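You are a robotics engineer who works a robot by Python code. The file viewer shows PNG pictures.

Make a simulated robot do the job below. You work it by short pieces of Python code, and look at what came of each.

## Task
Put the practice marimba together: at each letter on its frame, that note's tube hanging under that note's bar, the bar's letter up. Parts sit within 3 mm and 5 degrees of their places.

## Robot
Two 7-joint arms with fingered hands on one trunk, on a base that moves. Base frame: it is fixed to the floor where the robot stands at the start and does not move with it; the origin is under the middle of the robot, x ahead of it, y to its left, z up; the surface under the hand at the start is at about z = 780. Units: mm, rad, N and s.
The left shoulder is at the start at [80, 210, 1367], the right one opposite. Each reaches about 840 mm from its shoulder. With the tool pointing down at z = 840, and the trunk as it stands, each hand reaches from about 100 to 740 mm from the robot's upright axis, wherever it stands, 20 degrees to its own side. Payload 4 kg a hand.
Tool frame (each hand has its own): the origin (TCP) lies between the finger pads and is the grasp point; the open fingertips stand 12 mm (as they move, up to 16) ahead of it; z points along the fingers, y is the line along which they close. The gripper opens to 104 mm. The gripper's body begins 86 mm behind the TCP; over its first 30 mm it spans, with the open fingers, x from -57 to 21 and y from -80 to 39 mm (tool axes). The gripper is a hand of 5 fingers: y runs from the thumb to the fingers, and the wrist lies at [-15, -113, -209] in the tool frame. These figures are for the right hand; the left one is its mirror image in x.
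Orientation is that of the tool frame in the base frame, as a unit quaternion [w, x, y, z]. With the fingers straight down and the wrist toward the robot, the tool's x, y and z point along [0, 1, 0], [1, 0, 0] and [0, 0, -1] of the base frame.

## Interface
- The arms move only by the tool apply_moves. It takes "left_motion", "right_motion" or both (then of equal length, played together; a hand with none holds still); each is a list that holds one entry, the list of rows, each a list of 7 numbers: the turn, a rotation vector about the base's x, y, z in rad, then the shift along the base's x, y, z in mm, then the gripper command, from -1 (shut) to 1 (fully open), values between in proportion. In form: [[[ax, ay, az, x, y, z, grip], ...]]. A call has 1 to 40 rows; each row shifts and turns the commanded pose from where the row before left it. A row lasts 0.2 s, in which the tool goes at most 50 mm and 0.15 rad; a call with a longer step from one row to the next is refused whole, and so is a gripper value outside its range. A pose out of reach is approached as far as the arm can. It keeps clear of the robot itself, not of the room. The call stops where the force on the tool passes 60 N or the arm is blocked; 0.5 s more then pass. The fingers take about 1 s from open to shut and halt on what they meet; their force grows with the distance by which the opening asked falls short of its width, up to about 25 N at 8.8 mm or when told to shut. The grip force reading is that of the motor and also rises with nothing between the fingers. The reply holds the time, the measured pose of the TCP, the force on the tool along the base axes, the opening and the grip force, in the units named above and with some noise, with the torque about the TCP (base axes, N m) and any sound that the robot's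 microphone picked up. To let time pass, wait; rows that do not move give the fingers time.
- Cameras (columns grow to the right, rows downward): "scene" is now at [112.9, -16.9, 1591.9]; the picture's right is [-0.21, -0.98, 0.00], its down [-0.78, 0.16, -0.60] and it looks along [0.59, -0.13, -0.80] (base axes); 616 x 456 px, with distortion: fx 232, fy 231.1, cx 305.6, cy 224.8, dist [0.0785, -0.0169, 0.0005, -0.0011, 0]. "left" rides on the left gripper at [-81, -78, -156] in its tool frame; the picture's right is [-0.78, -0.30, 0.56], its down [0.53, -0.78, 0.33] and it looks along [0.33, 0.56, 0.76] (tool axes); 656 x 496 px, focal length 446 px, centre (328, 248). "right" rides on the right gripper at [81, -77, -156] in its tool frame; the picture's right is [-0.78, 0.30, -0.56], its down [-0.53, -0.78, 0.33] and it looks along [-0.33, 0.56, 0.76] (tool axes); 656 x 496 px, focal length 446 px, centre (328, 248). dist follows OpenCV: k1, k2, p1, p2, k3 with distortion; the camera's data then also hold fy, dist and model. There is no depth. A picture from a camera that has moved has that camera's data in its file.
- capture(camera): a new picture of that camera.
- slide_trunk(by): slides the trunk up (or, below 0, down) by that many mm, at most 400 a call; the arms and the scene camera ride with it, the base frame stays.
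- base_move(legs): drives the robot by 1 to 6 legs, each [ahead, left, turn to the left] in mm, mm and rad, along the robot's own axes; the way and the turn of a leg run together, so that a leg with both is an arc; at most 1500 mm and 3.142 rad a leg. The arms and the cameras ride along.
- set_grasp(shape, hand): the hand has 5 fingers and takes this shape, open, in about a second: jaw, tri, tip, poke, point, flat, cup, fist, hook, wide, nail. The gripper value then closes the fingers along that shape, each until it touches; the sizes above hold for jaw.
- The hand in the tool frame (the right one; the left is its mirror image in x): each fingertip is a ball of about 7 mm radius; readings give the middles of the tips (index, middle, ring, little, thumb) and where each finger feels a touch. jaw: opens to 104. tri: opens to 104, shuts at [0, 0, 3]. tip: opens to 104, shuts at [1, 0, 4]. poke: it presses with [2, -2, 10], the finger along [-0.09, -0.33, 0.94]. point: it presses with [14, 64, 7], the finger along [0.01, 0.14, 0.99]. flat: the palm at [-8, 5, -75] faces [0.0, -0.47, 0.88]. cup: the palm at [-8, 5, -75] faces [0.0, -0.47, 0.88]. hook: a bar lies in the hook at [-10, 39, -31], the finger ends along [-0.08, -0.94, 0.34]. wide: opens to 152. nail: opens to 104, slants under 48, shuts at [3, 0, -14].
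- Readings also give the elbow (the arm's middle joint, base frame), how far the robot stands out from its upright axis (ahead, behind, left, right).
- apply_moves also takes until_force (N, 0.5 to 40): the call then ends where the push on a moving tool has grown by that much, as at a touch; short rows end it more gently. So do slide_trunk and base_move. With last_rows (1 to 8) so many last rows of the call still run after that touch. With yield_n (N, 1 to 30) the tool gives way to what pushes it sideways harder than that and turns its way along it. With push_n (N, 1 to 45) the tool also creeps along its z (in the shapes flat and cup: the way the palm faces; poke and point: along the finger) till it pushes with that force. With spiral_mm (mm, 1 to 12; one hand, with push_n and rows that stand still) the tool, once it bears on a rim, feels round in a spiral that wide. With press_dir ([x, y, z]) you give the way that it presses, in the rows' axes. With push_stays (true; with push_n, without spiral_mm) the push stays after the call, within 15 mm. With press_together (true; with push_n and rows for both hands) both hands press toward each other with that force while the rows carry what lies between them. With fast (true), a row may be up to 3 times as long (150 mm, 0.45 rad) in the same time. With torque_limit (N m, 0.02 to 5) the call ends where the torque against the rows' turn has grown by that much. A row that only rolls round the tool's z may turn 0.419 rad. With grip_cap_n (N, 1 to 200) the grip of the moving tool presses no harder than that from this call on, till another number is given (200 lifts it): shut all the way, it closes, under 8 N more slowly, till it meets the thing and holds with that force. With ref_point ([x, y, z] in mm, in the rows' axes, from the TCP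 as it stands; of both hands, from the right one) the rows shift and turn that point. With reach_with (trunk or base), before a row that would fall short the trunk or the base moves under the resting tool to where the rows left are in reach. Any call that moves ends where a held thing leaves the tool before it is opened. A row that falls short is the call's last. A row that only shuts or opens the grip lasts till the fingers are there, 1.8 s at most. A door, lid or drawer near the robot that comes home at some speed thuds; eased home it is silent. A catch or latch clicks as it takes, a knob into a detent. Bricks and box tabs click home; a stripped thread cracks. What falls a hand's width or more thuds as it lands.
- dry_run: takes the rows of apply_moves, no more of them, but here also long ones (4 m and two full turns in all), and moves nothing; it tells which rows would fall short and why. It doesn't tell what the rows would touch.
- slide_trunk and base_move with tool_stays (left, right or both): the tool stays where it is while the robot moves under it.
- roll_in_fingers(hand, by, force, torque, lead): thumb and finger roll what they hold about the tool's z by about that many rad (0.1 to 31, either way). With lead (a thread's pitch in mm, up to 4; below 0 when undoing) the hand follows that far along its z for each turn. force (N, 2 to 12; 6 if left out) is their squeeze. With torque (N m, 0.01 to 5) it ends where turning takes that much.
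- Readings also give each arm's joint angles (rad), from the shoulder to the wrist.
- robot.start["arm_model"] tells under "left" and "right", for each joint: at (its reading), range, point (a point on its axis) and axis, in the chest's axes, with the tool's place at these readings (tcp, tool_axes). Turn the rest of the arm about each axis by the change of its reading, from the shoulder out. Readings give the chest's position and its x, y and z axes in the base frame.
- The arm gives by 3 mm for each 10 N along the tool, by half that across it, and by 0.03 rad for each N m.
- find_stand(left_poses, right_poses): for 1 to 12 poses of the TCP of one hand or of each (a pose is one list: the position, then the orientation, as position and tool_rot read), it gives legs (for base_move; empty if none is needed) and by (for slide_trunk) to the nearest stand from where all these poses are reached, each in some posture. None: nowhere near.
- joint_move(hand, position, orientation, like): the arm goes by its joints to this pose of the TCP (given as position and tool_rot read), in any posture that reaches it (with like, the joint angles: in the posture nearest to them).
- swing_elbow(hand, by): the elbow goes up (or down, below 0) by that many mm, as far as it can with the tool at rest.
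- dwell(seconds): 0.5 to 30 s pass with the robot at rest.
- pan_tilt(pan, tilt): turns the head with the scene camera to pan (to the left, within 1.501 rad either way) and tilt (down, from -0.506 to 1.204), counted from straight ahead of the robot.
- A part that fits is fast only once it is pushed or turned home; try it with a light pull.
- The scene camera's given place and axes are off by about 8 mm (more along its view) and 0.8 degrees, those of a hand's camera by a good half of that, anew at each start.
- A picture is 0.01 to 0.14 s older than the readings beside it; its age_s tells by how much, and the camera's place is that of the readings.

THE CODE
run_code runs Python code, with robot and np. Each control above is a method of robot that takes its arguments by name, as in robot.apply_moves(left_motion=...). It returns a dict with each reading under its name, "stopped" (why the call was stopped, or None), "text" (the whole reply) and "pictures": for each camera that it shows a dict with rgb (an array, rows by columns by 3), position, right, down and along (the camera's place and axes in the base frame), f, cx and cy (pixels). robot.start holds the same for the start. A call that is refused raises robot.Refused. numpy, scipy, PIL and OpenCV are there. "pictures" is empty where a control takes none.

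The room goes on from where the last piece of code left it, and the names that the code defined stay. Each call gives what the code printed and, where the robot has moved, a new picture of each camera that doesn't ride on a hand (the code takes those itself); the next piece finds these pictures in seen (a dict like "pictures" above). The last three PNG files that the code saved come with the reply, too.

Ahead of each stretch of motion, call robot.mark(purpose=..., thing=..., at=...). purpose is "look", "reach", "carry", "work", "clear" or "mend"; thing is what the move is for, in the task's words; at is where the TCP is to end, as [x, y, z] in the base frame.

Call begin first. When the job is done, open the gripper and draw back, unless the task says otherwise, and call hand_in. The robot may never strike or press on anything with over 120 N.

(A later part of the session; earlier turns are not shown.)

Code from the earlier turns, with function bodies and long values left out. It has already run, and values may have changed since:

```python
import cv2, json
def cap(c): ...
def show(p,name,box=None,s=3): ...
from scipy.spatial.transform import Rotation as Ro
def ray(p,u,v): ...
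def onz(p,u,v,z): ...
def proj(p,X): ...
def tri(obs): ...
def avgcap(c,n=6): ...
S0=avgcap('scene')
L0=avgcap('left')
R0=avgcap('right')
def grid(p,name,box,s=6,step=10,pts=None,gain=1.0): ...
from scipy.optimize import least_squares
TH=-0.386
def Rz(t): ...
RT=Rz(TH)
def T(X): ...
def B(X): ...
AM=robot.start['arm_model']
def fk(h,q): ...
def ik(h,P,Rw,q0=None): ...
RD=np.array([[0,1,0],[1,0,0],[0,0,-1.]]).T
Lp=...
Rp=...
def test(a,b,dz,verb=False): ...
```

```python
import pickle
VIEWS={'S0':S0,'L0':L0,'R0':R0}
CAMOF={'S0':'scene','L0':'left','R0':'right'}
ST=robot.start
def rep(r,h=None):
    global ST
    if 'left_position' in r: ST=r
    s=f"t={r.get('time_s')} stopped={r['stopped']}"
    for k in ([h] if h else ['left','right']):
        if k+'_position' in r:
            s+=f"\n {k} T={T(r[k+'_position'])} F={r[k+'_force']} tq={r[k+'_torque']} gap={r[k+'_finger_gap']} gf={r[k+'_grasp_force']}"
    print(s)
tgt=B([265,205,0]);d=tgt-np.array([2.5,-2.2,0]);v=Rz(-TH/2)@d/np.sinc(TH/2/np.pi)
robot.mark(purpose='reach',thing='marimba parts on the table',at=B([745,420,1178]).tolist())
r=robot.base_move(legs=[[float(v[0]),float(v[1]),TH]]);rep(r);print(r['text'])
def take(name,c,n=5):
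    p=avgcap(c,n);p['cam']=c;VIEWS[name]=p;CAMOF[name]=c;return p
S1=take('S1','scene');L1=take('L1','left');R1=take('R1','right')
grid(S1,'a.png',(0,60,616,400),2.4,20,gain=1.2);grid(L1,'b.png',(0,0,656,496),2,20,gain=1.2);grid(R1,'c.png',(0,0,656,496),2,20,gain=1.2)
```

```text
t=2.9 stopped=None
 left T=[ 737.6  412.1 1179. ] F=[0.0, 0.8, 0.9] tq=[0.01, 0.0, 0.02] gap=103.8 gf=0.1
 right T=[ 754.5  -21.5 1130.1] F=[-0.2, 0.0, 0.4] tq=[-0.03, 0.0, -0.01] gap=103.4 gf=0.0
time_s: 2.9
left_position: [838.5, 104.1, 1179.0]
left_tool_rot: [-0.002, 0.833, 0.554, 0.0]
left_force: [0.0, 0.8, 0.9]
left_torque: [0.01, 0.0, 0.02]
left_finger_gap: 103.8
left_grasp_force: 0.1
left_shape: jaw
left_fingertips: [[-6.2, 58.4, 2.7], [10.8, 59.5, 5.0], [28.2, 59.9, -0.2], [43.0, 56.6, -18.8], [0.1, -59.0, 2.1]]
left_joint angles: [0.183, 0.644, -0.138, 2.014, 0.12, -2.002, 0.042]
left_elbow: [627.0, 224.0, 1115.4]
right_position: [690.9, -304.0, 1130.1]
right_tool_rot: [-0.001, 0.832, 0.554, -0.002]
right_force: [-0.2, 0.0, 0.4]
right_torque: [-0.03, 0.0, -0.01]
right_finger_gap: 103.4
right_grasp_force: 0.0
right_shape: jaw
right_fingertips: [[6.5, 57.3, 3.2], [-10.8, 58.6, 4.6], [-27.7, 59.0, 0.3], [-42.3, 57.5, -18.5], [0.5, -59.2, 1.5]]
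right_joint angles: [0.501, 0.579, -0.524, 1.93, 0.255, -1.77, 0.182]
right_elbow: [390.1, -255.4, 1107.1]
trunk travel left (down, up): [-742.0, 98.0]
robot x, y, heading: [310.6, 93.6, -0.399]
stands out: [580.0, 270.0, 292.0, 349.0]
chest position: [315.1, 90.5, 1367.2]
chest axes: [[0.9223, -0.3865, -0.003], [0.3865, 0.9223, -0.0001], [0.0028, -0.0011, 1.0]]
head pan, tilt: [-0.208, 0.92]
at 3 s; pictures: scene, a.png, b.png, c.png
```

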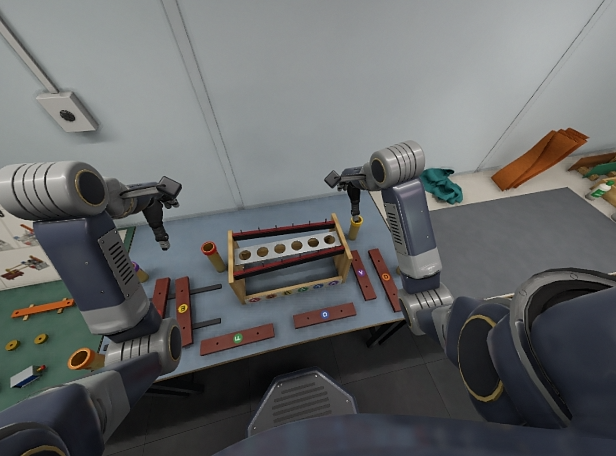

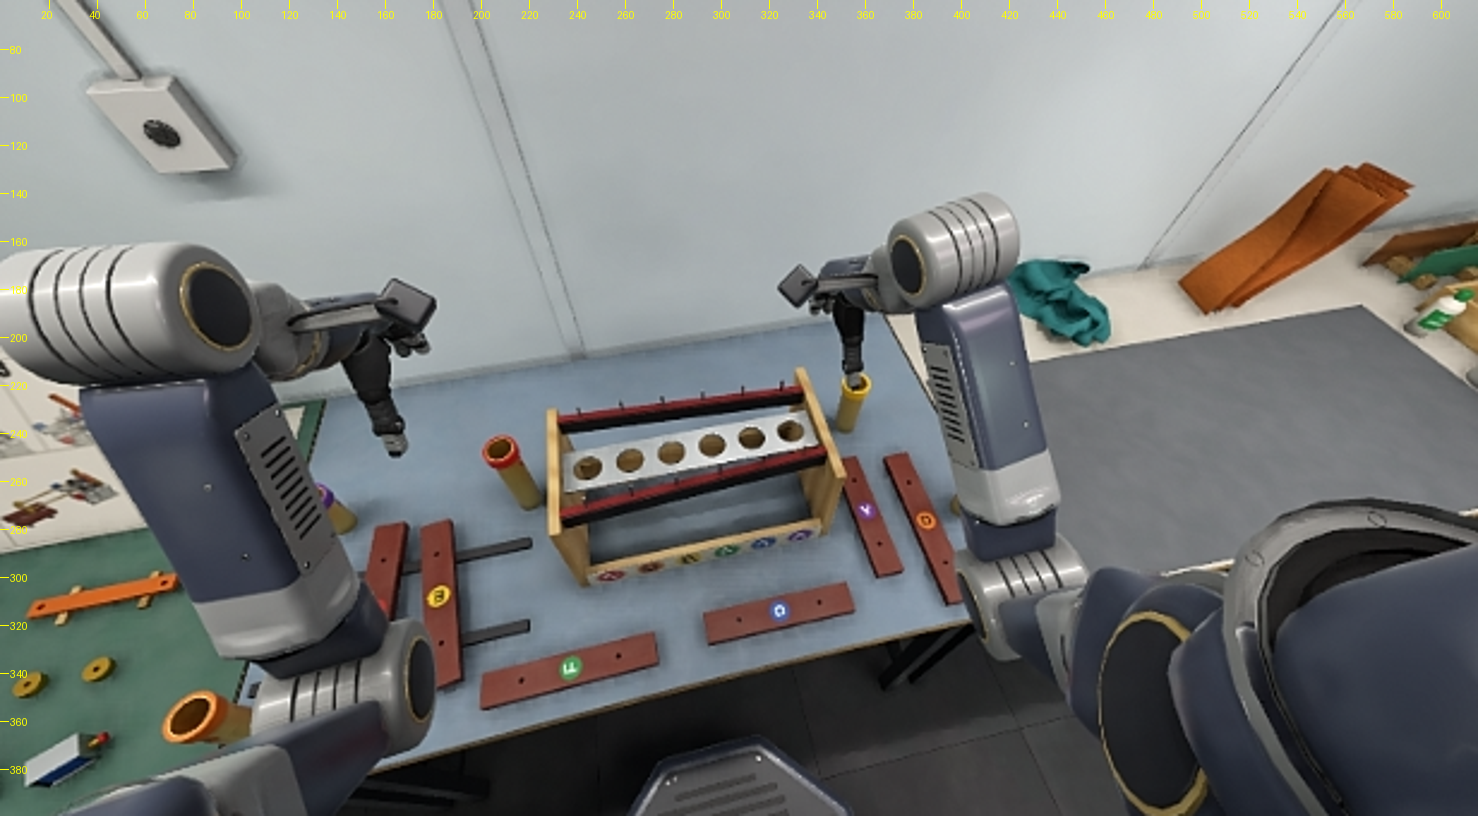

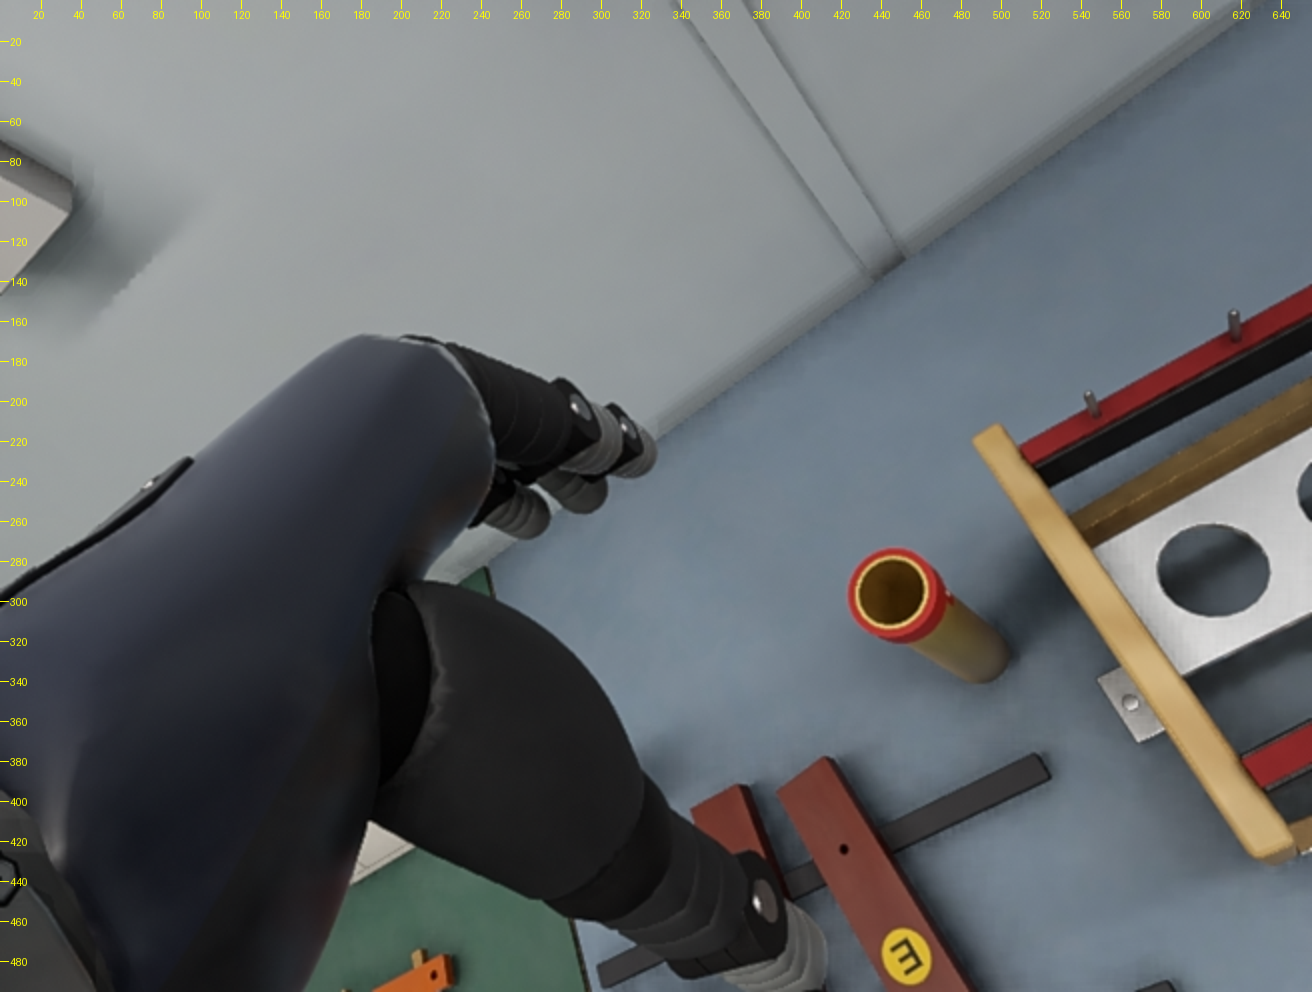

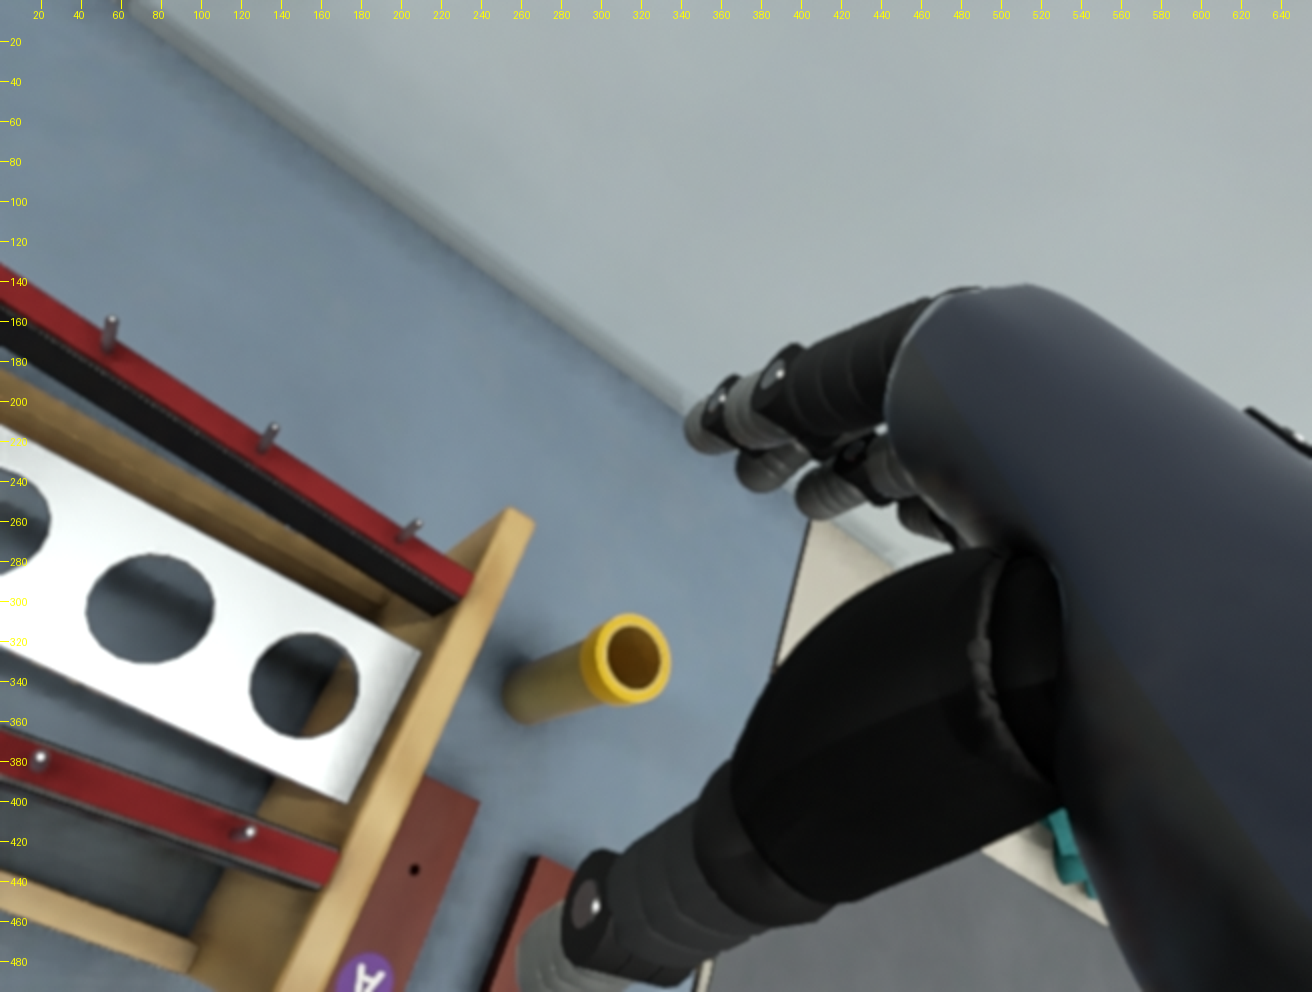

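```python
from scipy import ndimage as ndi
def darkc(p,u,v,r=4,ch=0):
    I=np.asarray(p['rgb'],float)[:,:,ch]
    for it in range(4):
        ui,vi=int(round(u)),int(round(v));R=int(np.ceil(r))+2
        y0,y1,x0,x1=max(vi-R,0),min(vi+R+1,I.shape[0]),max(ui-R,0),min(ui+R+1,I.shape[1])
        Y,X=np.mgrid[y0:y1,x0:x1];W=I[y0:y1,x0:x1];d=np.hypot(X-u,Y-v)
        bg=np.median(W[(d>r-.5)&(d<=r+1.2)]);mn=W[d<=r].min()
        w=np.clip((bg-W)/(bg-mn+1e-6)-0.25,0,None)*(d<=r)
        u,v=(w*X).sum()/w.sum(),(w*Y).sum()/w.sum()
    return u,v
OBS=[]  # (view,name,u,v,sigma)
def addh(view,name,u,v,r):
    a,b=darkc(VIEWS[view],u,v,r);OBS.append((view,name,a,b,0.3));return a,b
for v,L,r in [('S0',dict(Ch1=(207,198.3),Ch2=(193,221.8),Eh1=(221.2,201.5),Eh2=(213.8,223.4),Fh1=(230.9,241),Fh2=(259.7,245.3),Gh1=(300,250),Gh2=(328.6,254.5),Ah1=(359.8,224.8),Ah2=(358.6,245.8),Dh1=(379.8,232),Dh2=(379.8,259)),2),
  ('L0',dict(Ch1=(347,149.5),Ch2=(346.7,224.5),Eh1=(384.7,139.7),Eh2=(399,207.5),Fh1=(473.5,237.3),Fh2=(577.7,215.3)),4),
  ('R0',dict(Gh1=(67.3,263.8),Gh2=(143,353.7),Ah1=(313,332),Ah2=(255.7,394),Dh1=(343.3,394)),5),
  ('S1',dict(Eh1=(181.2,289.7),Eh2=(183.3,327.5),Fh1=(216.7,343),Fh2=(257.3,333),Gh1=(307.3,317.7),Gh2=(340.7,310),Ah1=(355,259.7),Ah2=(366,285.7),Dh1=(378,260.3),Dh2=(393.5,293.5)),2),
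  ('L1',dict(Eh1=(421.5,424)),4),('R1',dict(Ah1=(206.7,434.3)),5)]:
    for n,(a,b) in L.items():
        c=addh(v,n,a,b,r);print(v,n,np.round(np.array(c)-[a,b],1),end='; ')
grid(S1,'a.png',(215,205,365,315),9,10,gain=1.3)
grid(L1,'b.png',(410,130,656,440),4.5,20,gain=1.3)
grid(R1,'c.png',(0,140,350,450),4,20,gain=1.1)
```

```text
S0 Ch1 [0.2 0.1]; S0 Ch2 [0.2 0.2]; S0 Eh1 [0.1 0.1]; S0 Eh2 [0.2 0. ]; S0 Fh1 [0.1 0. ]; S0 Fh2 [0.1 0.2]; S0 Gh1 [0. 0.]; S0 Gh2 [0.  0.1]; S0 Ah1 [-0.   0.2]; S0 Ah2 [0.1 0.2]; S0 Dh1 [-0.1  0. ]; S0 Dh2 [-0.  0.]; L0 Ch1 [0.2 0.4]; L0 Ch2 [0.3 0.5]; L0 Eh1 [0.3 0.4]; L0 Eh2 [ 0.1 -0. ]; L0 Fh1 [0.1 0.2]; L0 Fh2 [0.2 0.1]; R0 Gh1 [0.  0.1]; R0 Gh2 [0.  0.1]; R0 Ah1 [-0.2  0.2]; R0 Ah2 [0.  0.3]; R0 Dh1 [0. 0.]; S1 Eh1 [0.3 0.8]; S1 Eh2 [ 0.2 -0. ]; S1 Fh1 [0.1 0.1]; S1 Fh2 [ 0.  -0.2]; S1 Gh1 [0.3 0. ]; S1 Gh2 [0.3 0.5]; S1 Ah1 [ 0.6 -0.1]; S1 Ah2 [0.1 0.4]; S1 Dh1 [0.3 0.3]; S1 Dh2 [0.1 0.5]; L1 Eh1 [0.  0.2]; R1 Ah1 [0.1 0.2];
at 3 s; pictures: a.png, b.png, c.png
```

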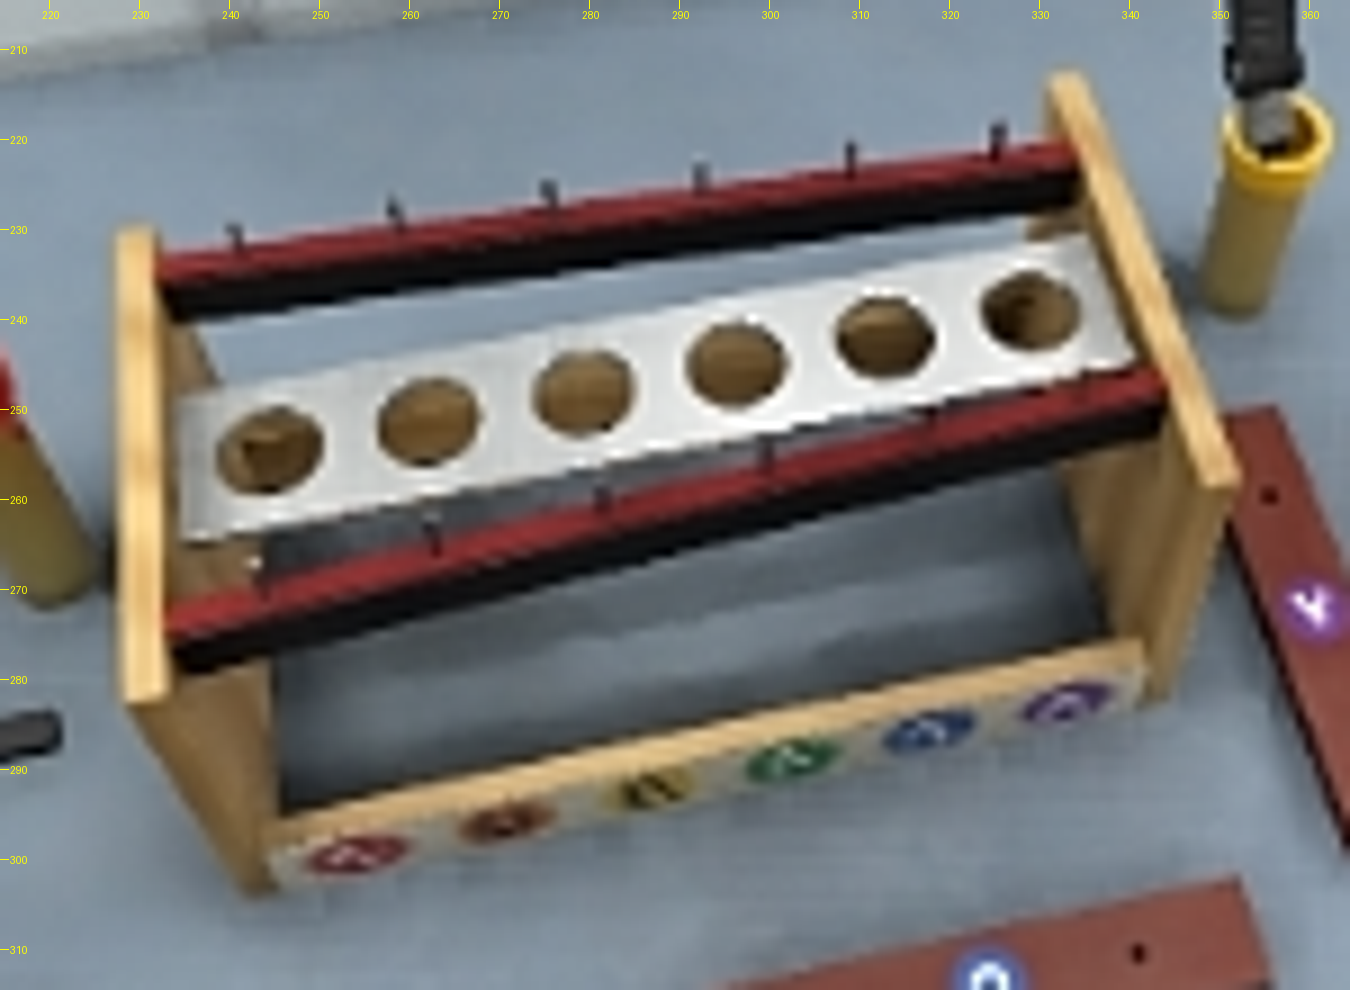

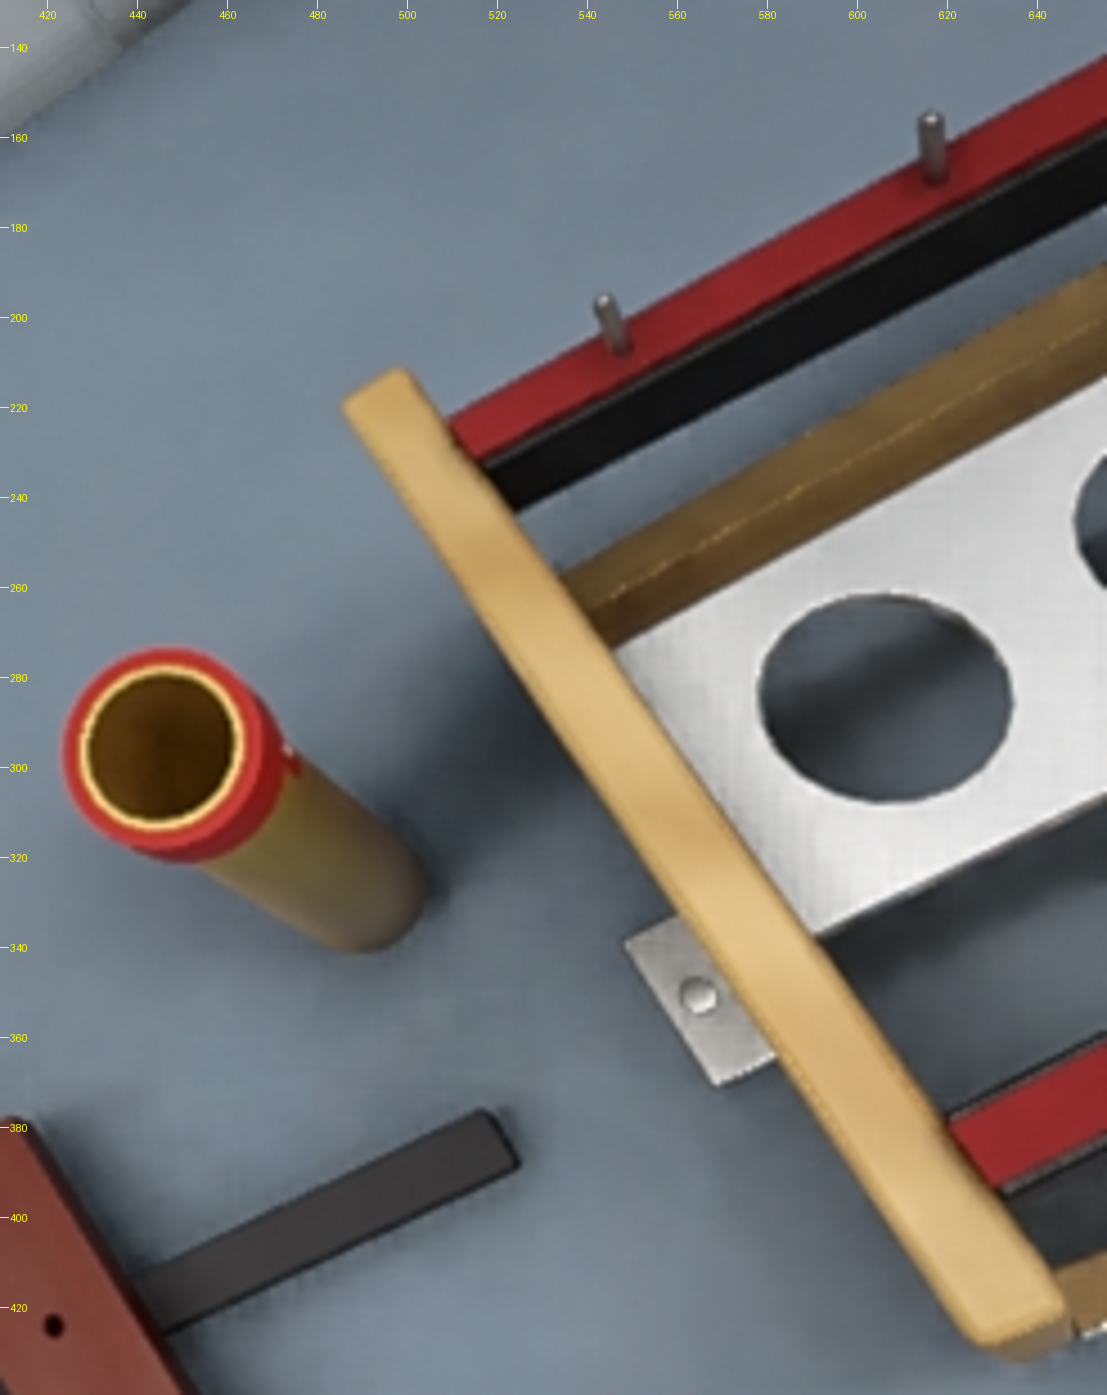

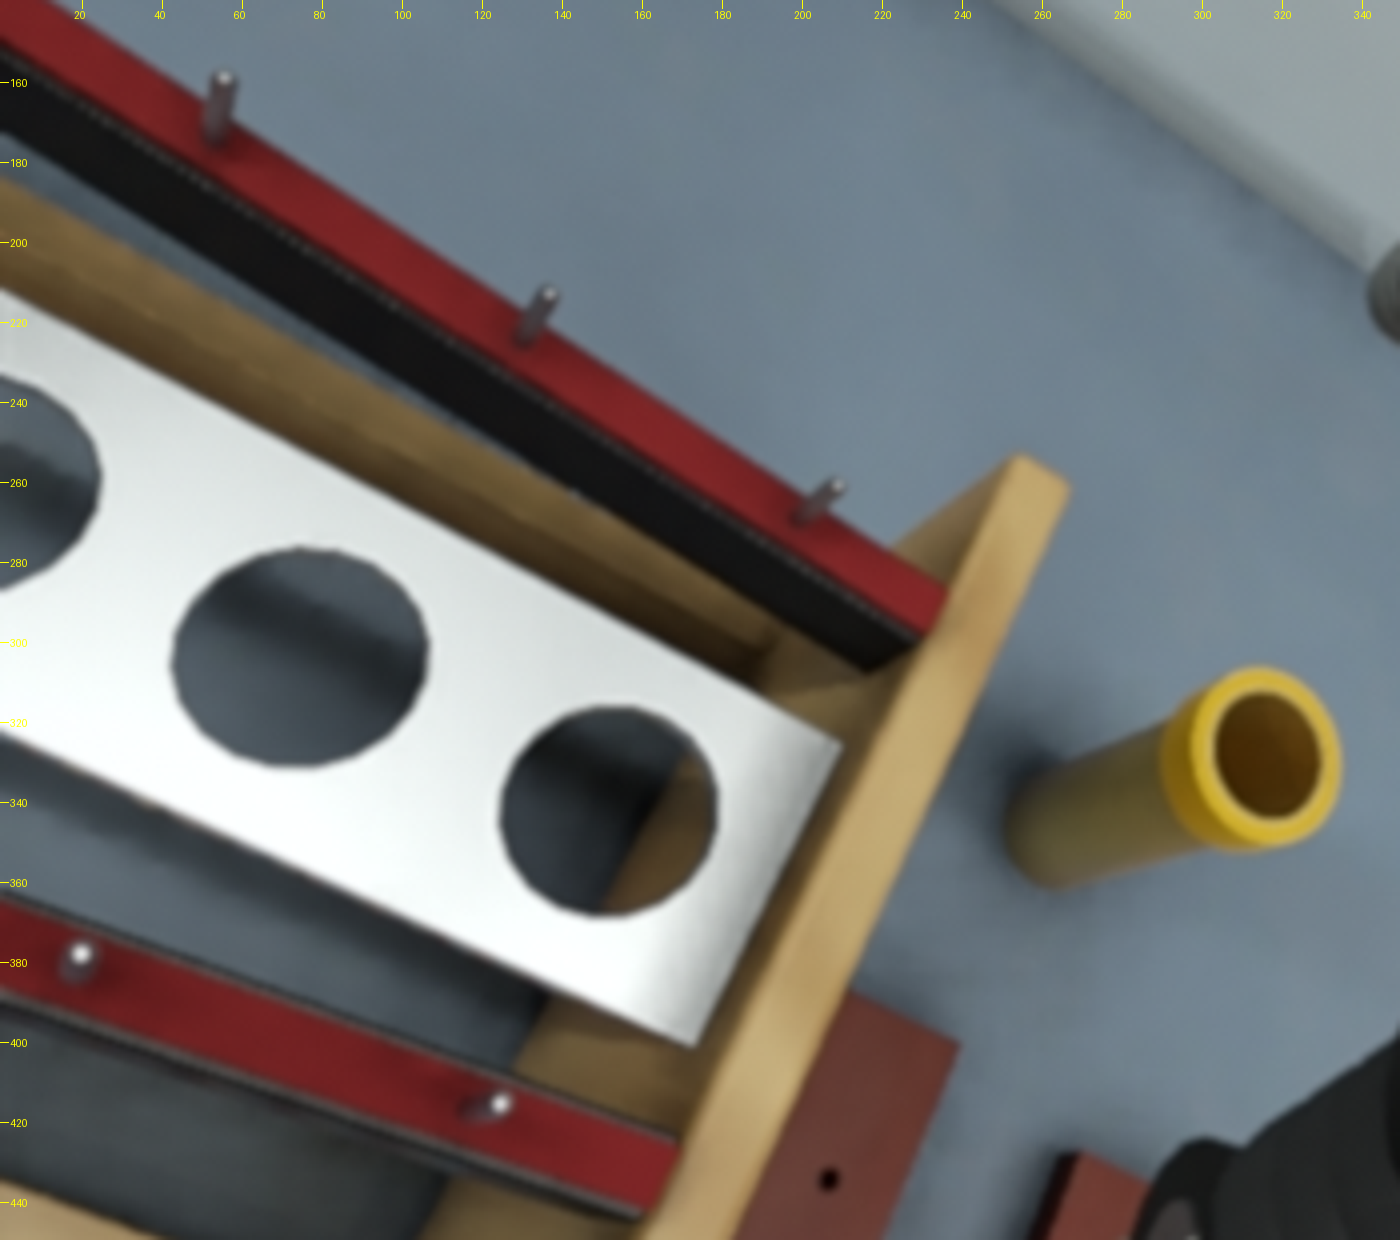

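```python
NOTES='CDEFGA'
def addz(view,org,s,D,sig):
    for n,(x,y) in D.items(): OBS.append((view,n,org[0]+x/s-.5,org[1]+y/s-.5,sig))
addz('S1',(215,205),9,dict(hC=(270,451),hD=(429,422),hE=(584,393),hF=(737,365),hG=(885,338),hA=(1030,311)),.3)
addz('S1',(215,205),9,dict(qtC=(235,232),qtD=(394,207),qtE=(548,188),qtF=(700,170),qtG=(851,150),qtA=(998,130),ptC=(256,563),ptD=(430,520),ptF=(766,443)),.5)
addz('S0',(240,150),8,dict(hC=(235,281),hD=(341,294),hE=(451,310),hF=(561,325),hG=(673,339),hA=(786,354)),.4)
addz('S0',(240,150),8,dict(qtC=(261,131),qtD=(365,149),qtE=(474,161),qtF=(583,181),ptE=(420,342),ptF=(540,347)),.6)
addz('L1',(410,130),4.5,dict(qtC=(604,303),qbC=(622,347),qtD=(931,121),qbD=(936,176),tC=(162,746),scr=(698,995)),.5)
addz('R1',(0,140),4,dict(qtF=(225,82),qbF=(214,137),qtG=(548,295),qbG=(526,337),qtA=(836,487),qbA=(803,516),ptG=(81,955),pbG=(76,970),ptA=(500,1104),pbA=(472,1110),tE=(1267,755)),.6)
addz('R0',(0,0),2.7,dict(pbD=(391,48),ptE=(532,158),pbE=(515,196),ptF=(656,305),pbF=(634,337),ptG=(776,447),pbG=(749,473),ptA=(887,584),pbA=(858,603),qtE=(795,68),qbE=(771,106),qtF=(881,198),qbF=(855,230),qtG=(967,323),qbG=(938,351),qtA=(1048,448),qbA=(1018,468),tE=(1144,745),tG=(1088,1280)),.6)
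addz('L0',(240,0),3.3,dict(ptC=(943,43),pbC=(955,92),tC=(605,38),tA=(169,344),tF=(113,557)),.5)
addz('S0',(140,150),9,dict(tC=(965,204),tA=(495,213)),.5)
addz('S1',(0,60),2.4,dict(tC=(499,447),tD=(187,717)),.6)
addz('S0',(240,150),8,dict(k1=(92,371),k2=(860,473),k3=(203,126)),.6)
addz('S1',(215,205),9,dict(k1=(143,692),k2=(1220,478),k3=(137,233),k4=(1064,76)),.6)
addz('L1',(410,130),4.5,dict(k3=(373,386),k1=(1020,1322)),1.)
addz('R1',(0,140),4,dict(k4=(1045,470)),1.)
addz('R0',(0,0),2.7,dict(k2=(848,769)),1.)
addz('L0',(240,0),3.3,dict(k1=(834,220)),1.)
EDG=[] # (view,name,pts)
FP=dict(a=762,b=155,psi=0,pitch=56,zh=945,rh=18,zt=985,zb=970,s0=70,ds=-2.8,sc=0)
PTS={}
CAL={c:np.zeros(6) for c in('scene','left','right')}
VE={}
def fpt(n,F=None):
    F=F or FP;i=NOTES.index(n[-1]);k=n[:-1]
    y=(2.5-i)*F['pitch'];s=F['s0']+F['ds']*i
    x,z={'h':(0,F['zh']),'pt':(-s,F['zt']),'pb':(-s,F['zb']),'qt':(s,F['zt']),'qb':(s,F['zb'])}[k]
    c,sn=np.cos(F['psi']),np.sin(F['psi'])
    return np.array([F['a']+c*x-sn*y,F['b']+sn*x+c*y,z])
def isf(n): return n[-1] in NOTES and n[:-1] in('h','pt','pb','qt','qb')
def corr(p,cam=None,cal=None,ve=None):
    # corrected camera, in TABLE coordinates
    cam=cam or p['cam'];e=CAL[cam] if cal is None else cal
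    if ve is not None: e=e+ve
    M=np.array([p['right'],p['down'],p['along']]).T;U,_,Vt=np.linalg.svd(M);M=U@Vt
    q=dict(p);q['position']=T(np.array(p['position'])+M@e[:3]);M=RT.T@M@Ro.from_rotvec(e[3:]/1000).as_matrix()
    q['right'],q['down'],q['along']=M.T;return q
for k in VIEWS: VIEWS[k]['cam']=CAMOF[k]
def CV(v): return corr(VIEWS[v],ve=VE.get(v))
def backz(q,uv,z):
    uv=np.asarray(uv,float)
    if 'dist' in q:
        K=np.array([[q['f'],0,q['cx']],[0,q['fy'],q['cy']],[0,0,1.]]);xy=cv2.undistortPoints(uv.reshape(-1,1,2),K,np.array(q['dist'],float))[:,0]
    else: xy=(uv-[q['cx'],q['cy']])/q['f']
    d=xy[:,:1]*q['right']+xy[:,1:]*q['down']+q['along'];t=(z-q['position'][2])/d[:,2]
    return q['position']+d*t[:,None],t
PRI=[] # extra priors: functions (F,P)->residual list
def ba(verb=True):
    names=sorted({o[1] for o in OBS if not isf(o[1])})
    for n in names:
        if n not in PTS:
            ob=[(CV(o[0]),o[2],o[3]) for o in OBS if o[1]==n]
            PTS[n]=tri(ob)[0] if len(ob)>1 else onz(*ob[0],880)
    vs=sorted({o[0] for o in OBS}|{e[0] for e in EDG});fk_=list(FP);cs=list(CAL)
    x0=np.r_[[FP[k] for k in fk_],np.concatenate([CAL[c] for c in cs]),np.concatenate([VE.get(v,np.zeros(6)) for v in vs]),np.concatenate([PTS[n] for n in names])]
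    P0={n:PTS[n].copy() for n in names}
    byv={v:[o for o in OBS if o[0]==v] for v in vs}
    def un(x):
        i=len(fk_);F=dict(zip(fk_,x[:i]));C={c:x[i+6*j:i+6*j+6] for j,c in enumerate(cs)};i+=18
        V={v:x[i+6*j:i+6*j+6] for j,v in enumerate(vs)};i+=6*len(vs)
        return F,C,V,{n:x[i+3*j:i+3*j+3] for j,n in enumerate(names)}
    def f(x,det=False):
        F,C,V,P=un(x);res=[];D=[]
        for v in vs:
            q=corr(VIEWS[v],cal=C[CAMOF[v]],ve=V[v]);O=byv[v]
            if O:
                X=np.array([fpt(o[1],F) if isf(o[1]) else P[o[1]] for o in O]);e=proj(q,X)-np.array([o[2:4] for o in O])
                res.append((e/np.array([o[4] for o in O])[:,None]).ravel())
                if det: D+=[(v,o[1],np.round(k,1).tolist()) for o,k in zip(O,e) if np.linalg.norm(k)>2*o[4]]
            for vv,n,uv in EDG:
                if vv==v:
                    c=fpt(n,F);X,t=backz(q,uv,c[2]);e=(np.linalg.norm(X-c,axis=1)-F['rh'])*q['f']/t;res.append(e/0.9)
                    if det: D.append((v,n,'edge rms',round(float(np.sqrt(np.mean(e**2))),2)))
            res.append(V[v]/(np.array([.3,.3,.3,.8,.8,.8])*(2 if v[1:]=='0' else 1)))
        for c in cs: res.append(C[c]/(np.array([6,6,9,10,10,10]) if c=='scene' else np.array([3,3,5,6,6,6])))
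        res.append(np.concatenate([(P[n]-P0[n])/300 for n in names]));res.append([F['sc']])
        for g in PRI: res.append(g(F,P))
        return D if det else np.concatenate(res)
    s=least_squares(f,x0,loss='soft_l1',f_scale=2,x_scale='jac',max_nfev=30)
    F,C,V,P=un(s.x);FP.update(F);CAL.update(C);VE.update(V);PTS.update(P)
    sd=np.sqrt(np.diag(np.linalg.pinv(s.jac.T@s.jac)))
    if verb:
        print('cost',round(s.cost,1),len(s.fun));print({k:(round(float(FP[k]),4 if k=='psi' else 2),round(float(sd[i]),4 if k=='psi' else 2)) for i,k in enumerate(fk_)})
        for j,c in enumerate(cs): print(c,CAL[c],sd[len(fk_)+6*j:len(fk_)+6*j+6])
        print(f(s.x,True))
PRI.append(lambda F,P:np.array([P[n][2]-P['Fh1'][2] for n in('Fh2','Gh1','Gh2','Ah1','Ah2','Dh1','Dh2')]+[P[n][2]-P['Eh1'][2] for n in('Eh2','Ch1','Ch2')]+[P[n][2]-P['k1'][2] for n in('k2','k3','k4')])/.2)
ba()
for n in PTS: print(n,PTS[n])
```

```text
cost 33.4 375
{'a': (764.61, 2.26), 'b': (151.35, 2.25), 'psi': (-0.0029, 0.0034), 'pitch': (55.67, 0.24), 'zh': (948.71, 3.71), 'rh': (715.62, 0.0), 'zt': (991.68, 3.54), 'zb': (973.24, 3.59), 's0': (69.51, 0.44), 'ds': (-3.07, 0.09), 'sc': (0.0, 1.0)}
scene [ 1.6  6.3 -9.1  6.8  2.   0.1] [2.9 2.9 3.8 3.  3.3 3. ]
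left [-1.9 -1.4 -6.   2.   1.1 -2.2] [2.6 2.3 3.4 3.5 3.6 3.2]
right [-0.9  2.   7.4 -6.1 -0.8  1.3] [2.3 1.9 3.1 3.  2.7 3. ]
[]
Ah1 [ 743.  -101.   799.3]
Ah2 [ 635.  -100.6  799.3]
Ch1 [766.  597.8 811.5]
Ch2 [626.6 597.4 811.5]
Dh1 [ 721.4 -184.4  799.3]
Dh2 [ 588.8 -182.4  799.3]
Eh1 [758.1 527.4 811.5]
Eh2 [632.4 509.  811.5]
Fh1 [566.5 412.2 799.3]
Fh2 [566.1 291.4 799.3]
Gh1 [574.2 127.6 799.3]
Gh2 [573.2  13.5 799.3]
k1 [671.9 330.5 968.1]
k2 [670.4 -26.4 968.1]
k3 [857.7 329.6 968.1]
k4 [856.4 -27.1 968.1]
scr [747.9 345.5 880. ]
tA [843.1 666.6 882.8]
tC [826.1 405.  942.8]
tD [596.2 729.1 879.6]
tE [ 857.8 -128.4  902.5]
tF [723.1 692.9 883.3]
tG [ 671.9 -257.4  878. ]
at 3 s; pictures: none, as the robot has not moved
```

```python
FP['rh']=18.5
PRI.append(lambda F,P:np.array([(F['rh']-18.5)/5]))
def circ(c,r,n=48):
    t=np.linspace(0,2*np.pi,n,endpoint=False);return np.asarray(c)+r*np.c_[np.cos(t),np.sin(t),0*t]
def samp(I,uv): return ndi.map_coordinates(I,[uv[...,1],uv[...,0]],order=3,mode='nearest')
def rim(q,c,r,I,sign,w=3,n=36,minq=0.4):
    # edge points of a horizontal circle; sign=+1: brighter outward
    rs=np.arange(r-w,r+w+.01,.1);out=[];st=[]
    U=np.array([proj(q,circ(c,x,n)) for x in rs]);V=samp(I,U);G=sign*np.gradient(ndi.gaussian_filter1d(V,2,axis=0),axis=0)
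    for j in range(n):
        i=np.argmax(G[:,j]);u=U[i,j]
        if 1<i<len(rs)-2 and 3<u[0]<I.shape[1]-4 and 3<u[1]<I.shape[0]-4: out.append(u);st.append(G[i,j])
    out=np.array(out);st=np.array(st);return out[st>minq*np.percentile(st,75)]
def fitc(q,uv,z,r=None):
    X,_=backz(q,uv,z);X=X[:,:2];c=X.mean(0)
    f=lambda x:np.linalg.norm(X-x[:2],axis=1)-(x[2] if r is None else r)
    s=least_squares(f,np.r_[c,15],loss='soft_l1',f_scale=.2);return s.x,np.median(np.abs(s.fun))
def gray(p): return np.asarray(p['rgb'],float).mean(2)
def addhole(v,n):
    q=CV(v);uv=rim(q,fpt('h'+n),FP['rh'],gray(q),1,n=24);x,e=fitc(q,uv,FP['zh']);print(v,n,x,fpt('h'+n),round(e,2),len(uv))
    X,_=backz(q,uv,FP['zh']);ok=np.abs(np.linalg.norm(X[:,:2]-x[:2],axis=1)-x[2])<.6
    EDG[:]=[k for k in EDG if k[:2]!=(v,'h'+n)];EDG.append((v,'h'+n,uv[ok]))
for v,ns in dict(L1='C',R1='GA',R0='DEFG').items():
    for n in ns: addhole(v,n)
ba()
q=CV('L1');c=PTS['tC'];I=np.asarray(q['rgb'],float)
print('inner',fitc(q,rim(q,c,14.5,gray(q),1,2),c[2]))
print('tube outer',fitc(q,rim(q,c,16,I[:,:,1],-1,2),c[2]))
print('collar',fitc(q,rim(q,c,20,I[:,:,0]-I[:,:,2],-1,2.5),c[2]))
grid(q,'a.png',(410,260,520,350),10,10,pts=np.r_[proj(q,circ(c,20.3,24)),proj(q,circ(c-[0,0,14],20.3,24)),proj(q,circ([c[0],c[1],787],16.3,24))],gain=1.3)
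q=CV('L0');print('F bar',backz(q,np.array([[651,768],[1266,628],[1294,732],[660,853]])/3.3+[239.5,-.5],PTS['Fh1'][2])[0])
print('E bar',backz(q,np.array([[430,402],[498,368],[594,771],[510,804]])/3.3+[239.5,-.5],PTS['Eh1'][2])[0])
grid(q,'b.png',(400,0,500,110),9,10,pts=np.r_[proj(q,circ(c,20.3,24)),proj(q,circ(c-[0,0,14],20.3,24)),proj(q,circ([c[0],c[1],787],16.3,24))],gain=1.3)
```

```text
L1 C [764.7 290.7  18.7] [765.  290.5 948.7] 0.03 24
R1 G [764.   67.9  18.5] [764.4  67.8 948.7] 0.05 24
R1 A [763.8  12.3  18.4] [764.2  12.2 948.7] 0.07 24
R0 D [763.4 233.8  18.4] [764.9 234.9 948.7] 0.23 21
R0 E [763.2 178.6  18.3] [764.7 179.2 948.7] 0.26 24
R0 F [763.1 123.3  18.3] [764.5 123.5 948.7] 0.29 24
R0 G [762.9  67.9  18.3] [764.4  67.8 948.7] 0.22 23
cost 42.8 537
{'a': (764.47, 2.24), 'b': (151.24, 2.25), 'psi': (-0.0028, 0.0032), 'pitch': (55.63, 0.24), 'zh': (948.33, 3.56), 'rh': (18.5, 0.1), 'zt': (992.51, 3.46), 'zb': (974.19, 3.5), 's0': (69.48, 0.38), 'ds': (-3.06, 0.07), 'sc': (0.0, 1.0)}
scene [ 1.2  7.2 -8.5  7.9  2.6 -0.3] [2.8 2.9 3.7 3.  3.  2.9]
left [-2.2 -1.7 -5.9  1.8  2.3 -2.7] [2.7 2.3 3.3 3.4 3.5 3. ]
right [-1.   2.5  6.7 -4.2  0.5  2. ] [2.3 1.9 3.  2.7 2.5 2.7]
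[('L1', 'hC', 'edge rms', 0.31), ('R0', 'qtE', [-0.6, 1.4]), ('R0', 'hD', 'edge rms', 0.26), ('R0', 'hE', 'edge rms', 0.31), ('R0', 'hF', 'edge rms', 0.33), ('R0', 'hG', 'edge rms', 0.3), ('R1', 'hG', 'edge rms', 0.16), ('R1', 'hA', 'edge rms', 0.18)]
inner (array([826. , 404.9,  15.8]), np.float64(0.06598526073749866))
tube outer (array([826. , 404.7,  17.6]), np.float64(0.04466570257556768))
collar (array([825.9, 404.9,  21.7]), np.float64(0.07021147906341696))
F bar [[586.  459.9 799.7]
 [585.4 242.4 799.7]
 [546.1 242.6 799.7]
 [547.8 459.1 799.7]]
E bar [[806.1 553.3 812. ]
 [810.3 515.5 812. ]
 [584.6 480.1 812. ]
 [578.4 518.7 812. ]]
at 3 s; pictures: a.png, b.png
```

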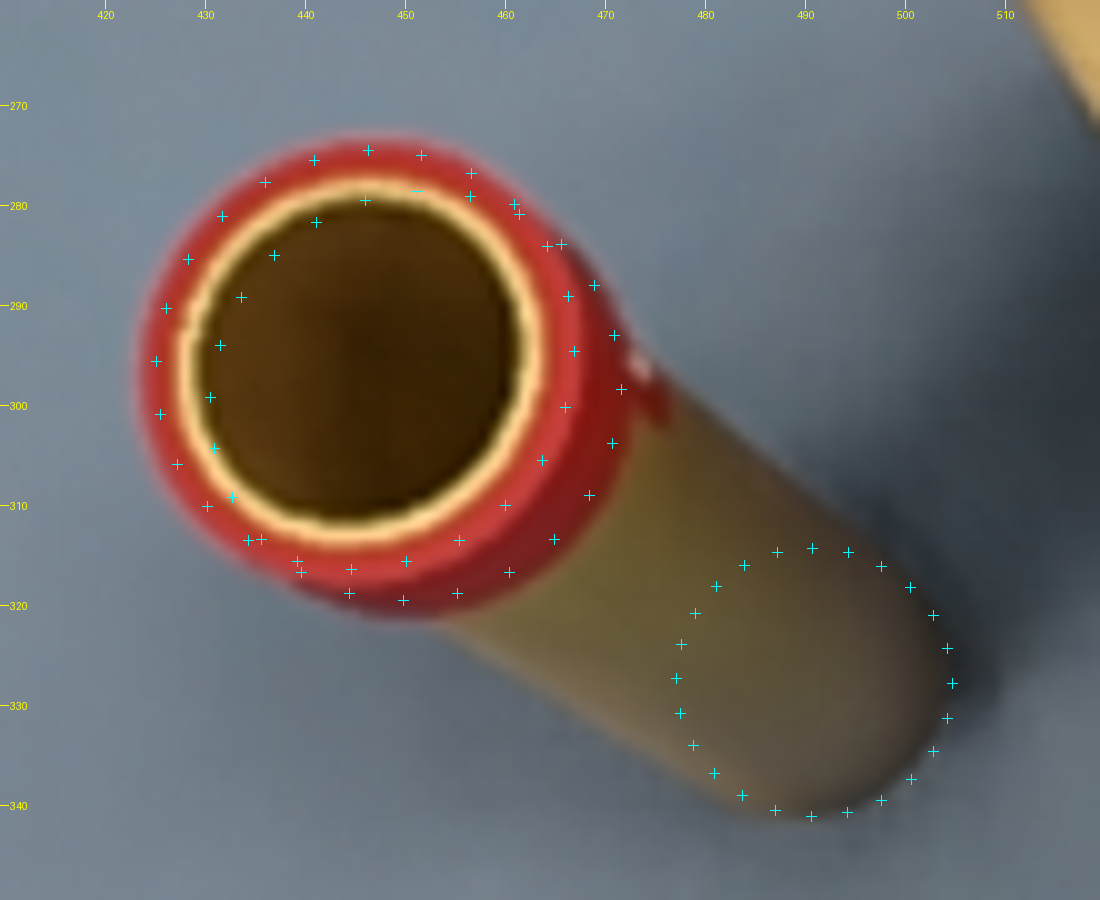

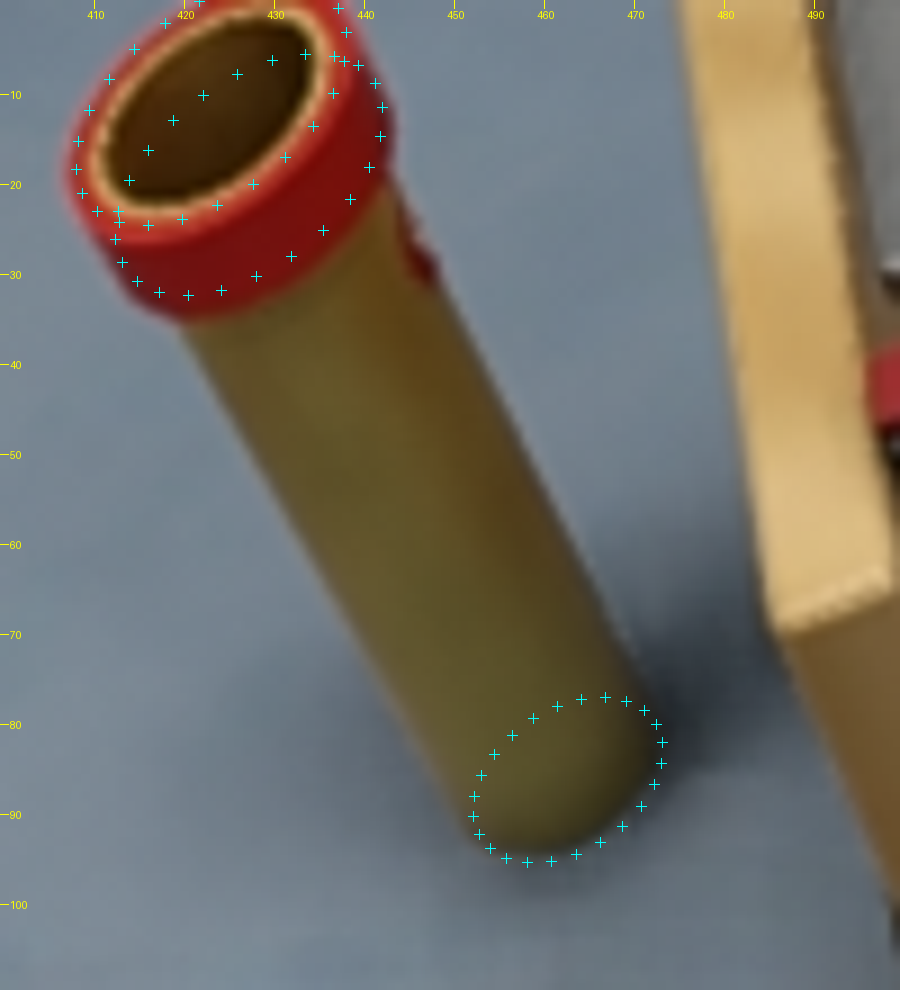

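```python
from scipy.spatial.transform import Slerp
def q2R(q): return Ro.from_quat([q[1],q[2],q[3],q[0]]).as_matrix()
def pose(h,r=None):
    r=r or ST;return T(np.array(r[h+'_position'])),RT.T@q2R(r[h+'_tool_rot'])
def RY(yaw): return Rz(np.radians(yaw))@RD
def yawof(R): return np.degrees(np.arctan2(R[1,1],R[0,1]))
def tiltof(R): return np.degrees(Ro.from_matrix(R@RY(yawof(R)).T).as_rotvec())
GRIP={'left':1.,'right':1.}
def G(gap): return float(np.clip(gap/52-1,-1,1))
TOOLCAM={'left':(np.array([-81,-78,-156.])),'right':np.array([81,-77,-156.])}
def plan(h,wps,v=42,acc=14,blend=25,start=None):
    # wps: (pos, R or yaw or None, grip or None); returns samples
    P0,R0=start or pose(h);Ps=[P0];Rs=[R0];Gs=[GRIP[h]]
    for w in wps:
        p,R,g=(list(w)+[None,None])[:3]
        Ps.append(np.array(p,float));Rs.append(Rs[-1] if R is None else(RY(R) if np.isscalar(R) else R));Gs.append(Gs[-1] if g is None else g)
    Ps=np.array(Ps);rv=[Ro.from_matrix(Rs[i+1]@Rs[i].T).as_rotvec() for i in range(len(wps))]
    Ls=[max(np.linalg.norm(Ps[i+1]-Ps[i]),np.linalg.norm(rv[i])*v/0.135,abs(Gs[i+1]-Gs[i])*v/.5 if v>20 else 0,1e-3) for i in range(len(wps))]
    S=np.r_[0,np.cumsum(Ls)];n=max(int(S[-1]),20)+1;s=np.linspace(0,S[-1],n);ds=s[1]
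    Rv=np.array([Ro.from_matrix(R@R0.T).as_rotvec() for R in Rs])
    X=np.c_[Ps,Rv,Gs];Y=np.array([np.interp(s,S,X[:,k]) for k in range(7)]).T
    if blend>0 and len(wps)>1:
        m=max(1,int(min(blend,Ls[0],Ls[-1])/ds));Yp=np.r_[2*Y[0]-Y[m:0:-1],Y,2*Y[-1]-Y[-2:-m-2:-1]]
        Y=ndi.uniform_filter1d(Yp,2*m+1,axis=0)[m:-m]
    N=1
    while True:
        st=np.minimum(np.minimum(np.arange(1,N+1),np.arange(N,0,-1))*acc,v)
        if st.sum()>=S[-1]: break
        N+=1
    return dict(h=h,s=s,Y=Y,R0=R0,N=N,v=v,acc=acc)
def rows_of(pl,N=None):
    N=N or pl['N'];st=np.minimum(np.minimum(np.arange(1,N+1),np.arange(N,0,-1))*pl['acc'],pl['v']).astype(float)
    u=np.r_[0,np.cumsum(st)]/st.sum()*pl['s'][-1];Z=np.array([np.interp(u,pl['s'],pl['Y'][:,k]) for k in range(7)]).T
    rows=[]
    for i in range(N):
        dR=(Ro.from_rotvec(Z[i+1,3:6])*Ro.from_rotvec(Z[i,3:6]).inv()).as_rotvec()
        rows.append([*map(float,B(dR)),*map(float,B(Z[i+1,:3]-Z[i,:3])),float(np.clip(Z[i+1,6],-1,1))])
    return rows
def go(*pls,dry=False,hold=0,**kw):
    N=max(p['N'] for p in pls);a={}
    for p in pls:
        rows=rows_of(p,N);rows+=[[0,0,0,0,0,0,rows[-1][6]]]*hold;a[p['h']+'_motion']=[rows]
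    if dry: r=robot.dry_run(**a);print(r['text']);return r
    r=robot.apply_moves(**a,**kw)
    for p in pls: GRIP[p['h']]=a[p['h']+'_motion'][0][-1][6]
    rep(r,pls[0]['h'] if len(pls)==1 else None)
    for p in pls:
        R=pose(p['h'])[1];print('  ',p['h'],'yaw %.2f'%yawof(R),'tilt',np.round(tiltof(R)[:2],2).tolist(),'q',r[p['h']+'_joint angles'])
    ex=[l for l in r['text'].split('\n') if not l.startswith(('left_','right_','time_s','trunk','robot x','stands','chest','head'))]
    if ex: print('  ',ex)
    return r
def mark(purpose,thing,at): robot.mark(purpose=purpose,thing=thing,at=[round(float(x),1) for x in B(at)])
tC=PTS['tC'];at=[tC[0],tC[1],tC[2]+50]
mark('reach','C tube',[tC[0],tC[1],tC[2]-6])
r=robot.set_grasp(shape='tri',hand='left');rep(r,'left');print(r['left_fingertips'])
go(plan('left',[(at,-15,G(78))]),dry=True)
r=go(plan('left',[(at,-15,G(78))]));print(r['left_fingertips'])
L2=take('L2','left');q=CV('L2')
grid(q,'a.png',(0,0,656,496),2,20,pts=np.r_[proj(q,circ(tC,21.7,24)),proj(q,circ(fpt('hC'),18.5,24))],gain=1.2)
```

```text
t=3.8 stopped=None
 left T=[ 737.3  410.5 1178.2] F=[0.9, 0.0, 0.4] tq=[0.0, 0.0, -0.01] gap=101.7 gf=0.1
[[-8.6, 57.7, 2.2], [9.2, 58.6, 4.1], [24.9, -6.9, -53.7], [36.5, -9.0, -57.1], [0.1, -59.0, 2.1]]
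every row is in reach
left fingertips at the last pose, as now bent (base frame): [[958.0, 22.0, 991.0], [970.0, 36.0, 990.0], [927.0, 89.0, 1047.0], [932.0, 100.0, 1051.0], [870.0, 100.0, 992.0]]
t=6.5 stopped=None
 left T=[825.  405.6 990.8] F=[-1.0, -0.5, -0.2] tq=[0.01, -0.01, -0.01] gap=79.6 gf=0.2
   left yaw -14.91 tilt [-0.1, 0.24] q [0.22, 0.431, -0.148, 1.473, 0.262, -1.285, -0.309]
   ["left joints allow a turn about the tool's z of: [1.92, -2.618]"]
[[-9.2, 45.7, 4.2], [9.4, 45.7, 4.2], [24.5, -6.7, -55.2], [37.4, -7.9, -62.0], [-0.3, -47.8, 3.0]]
at 6 s; pictures: scene, a.png
```

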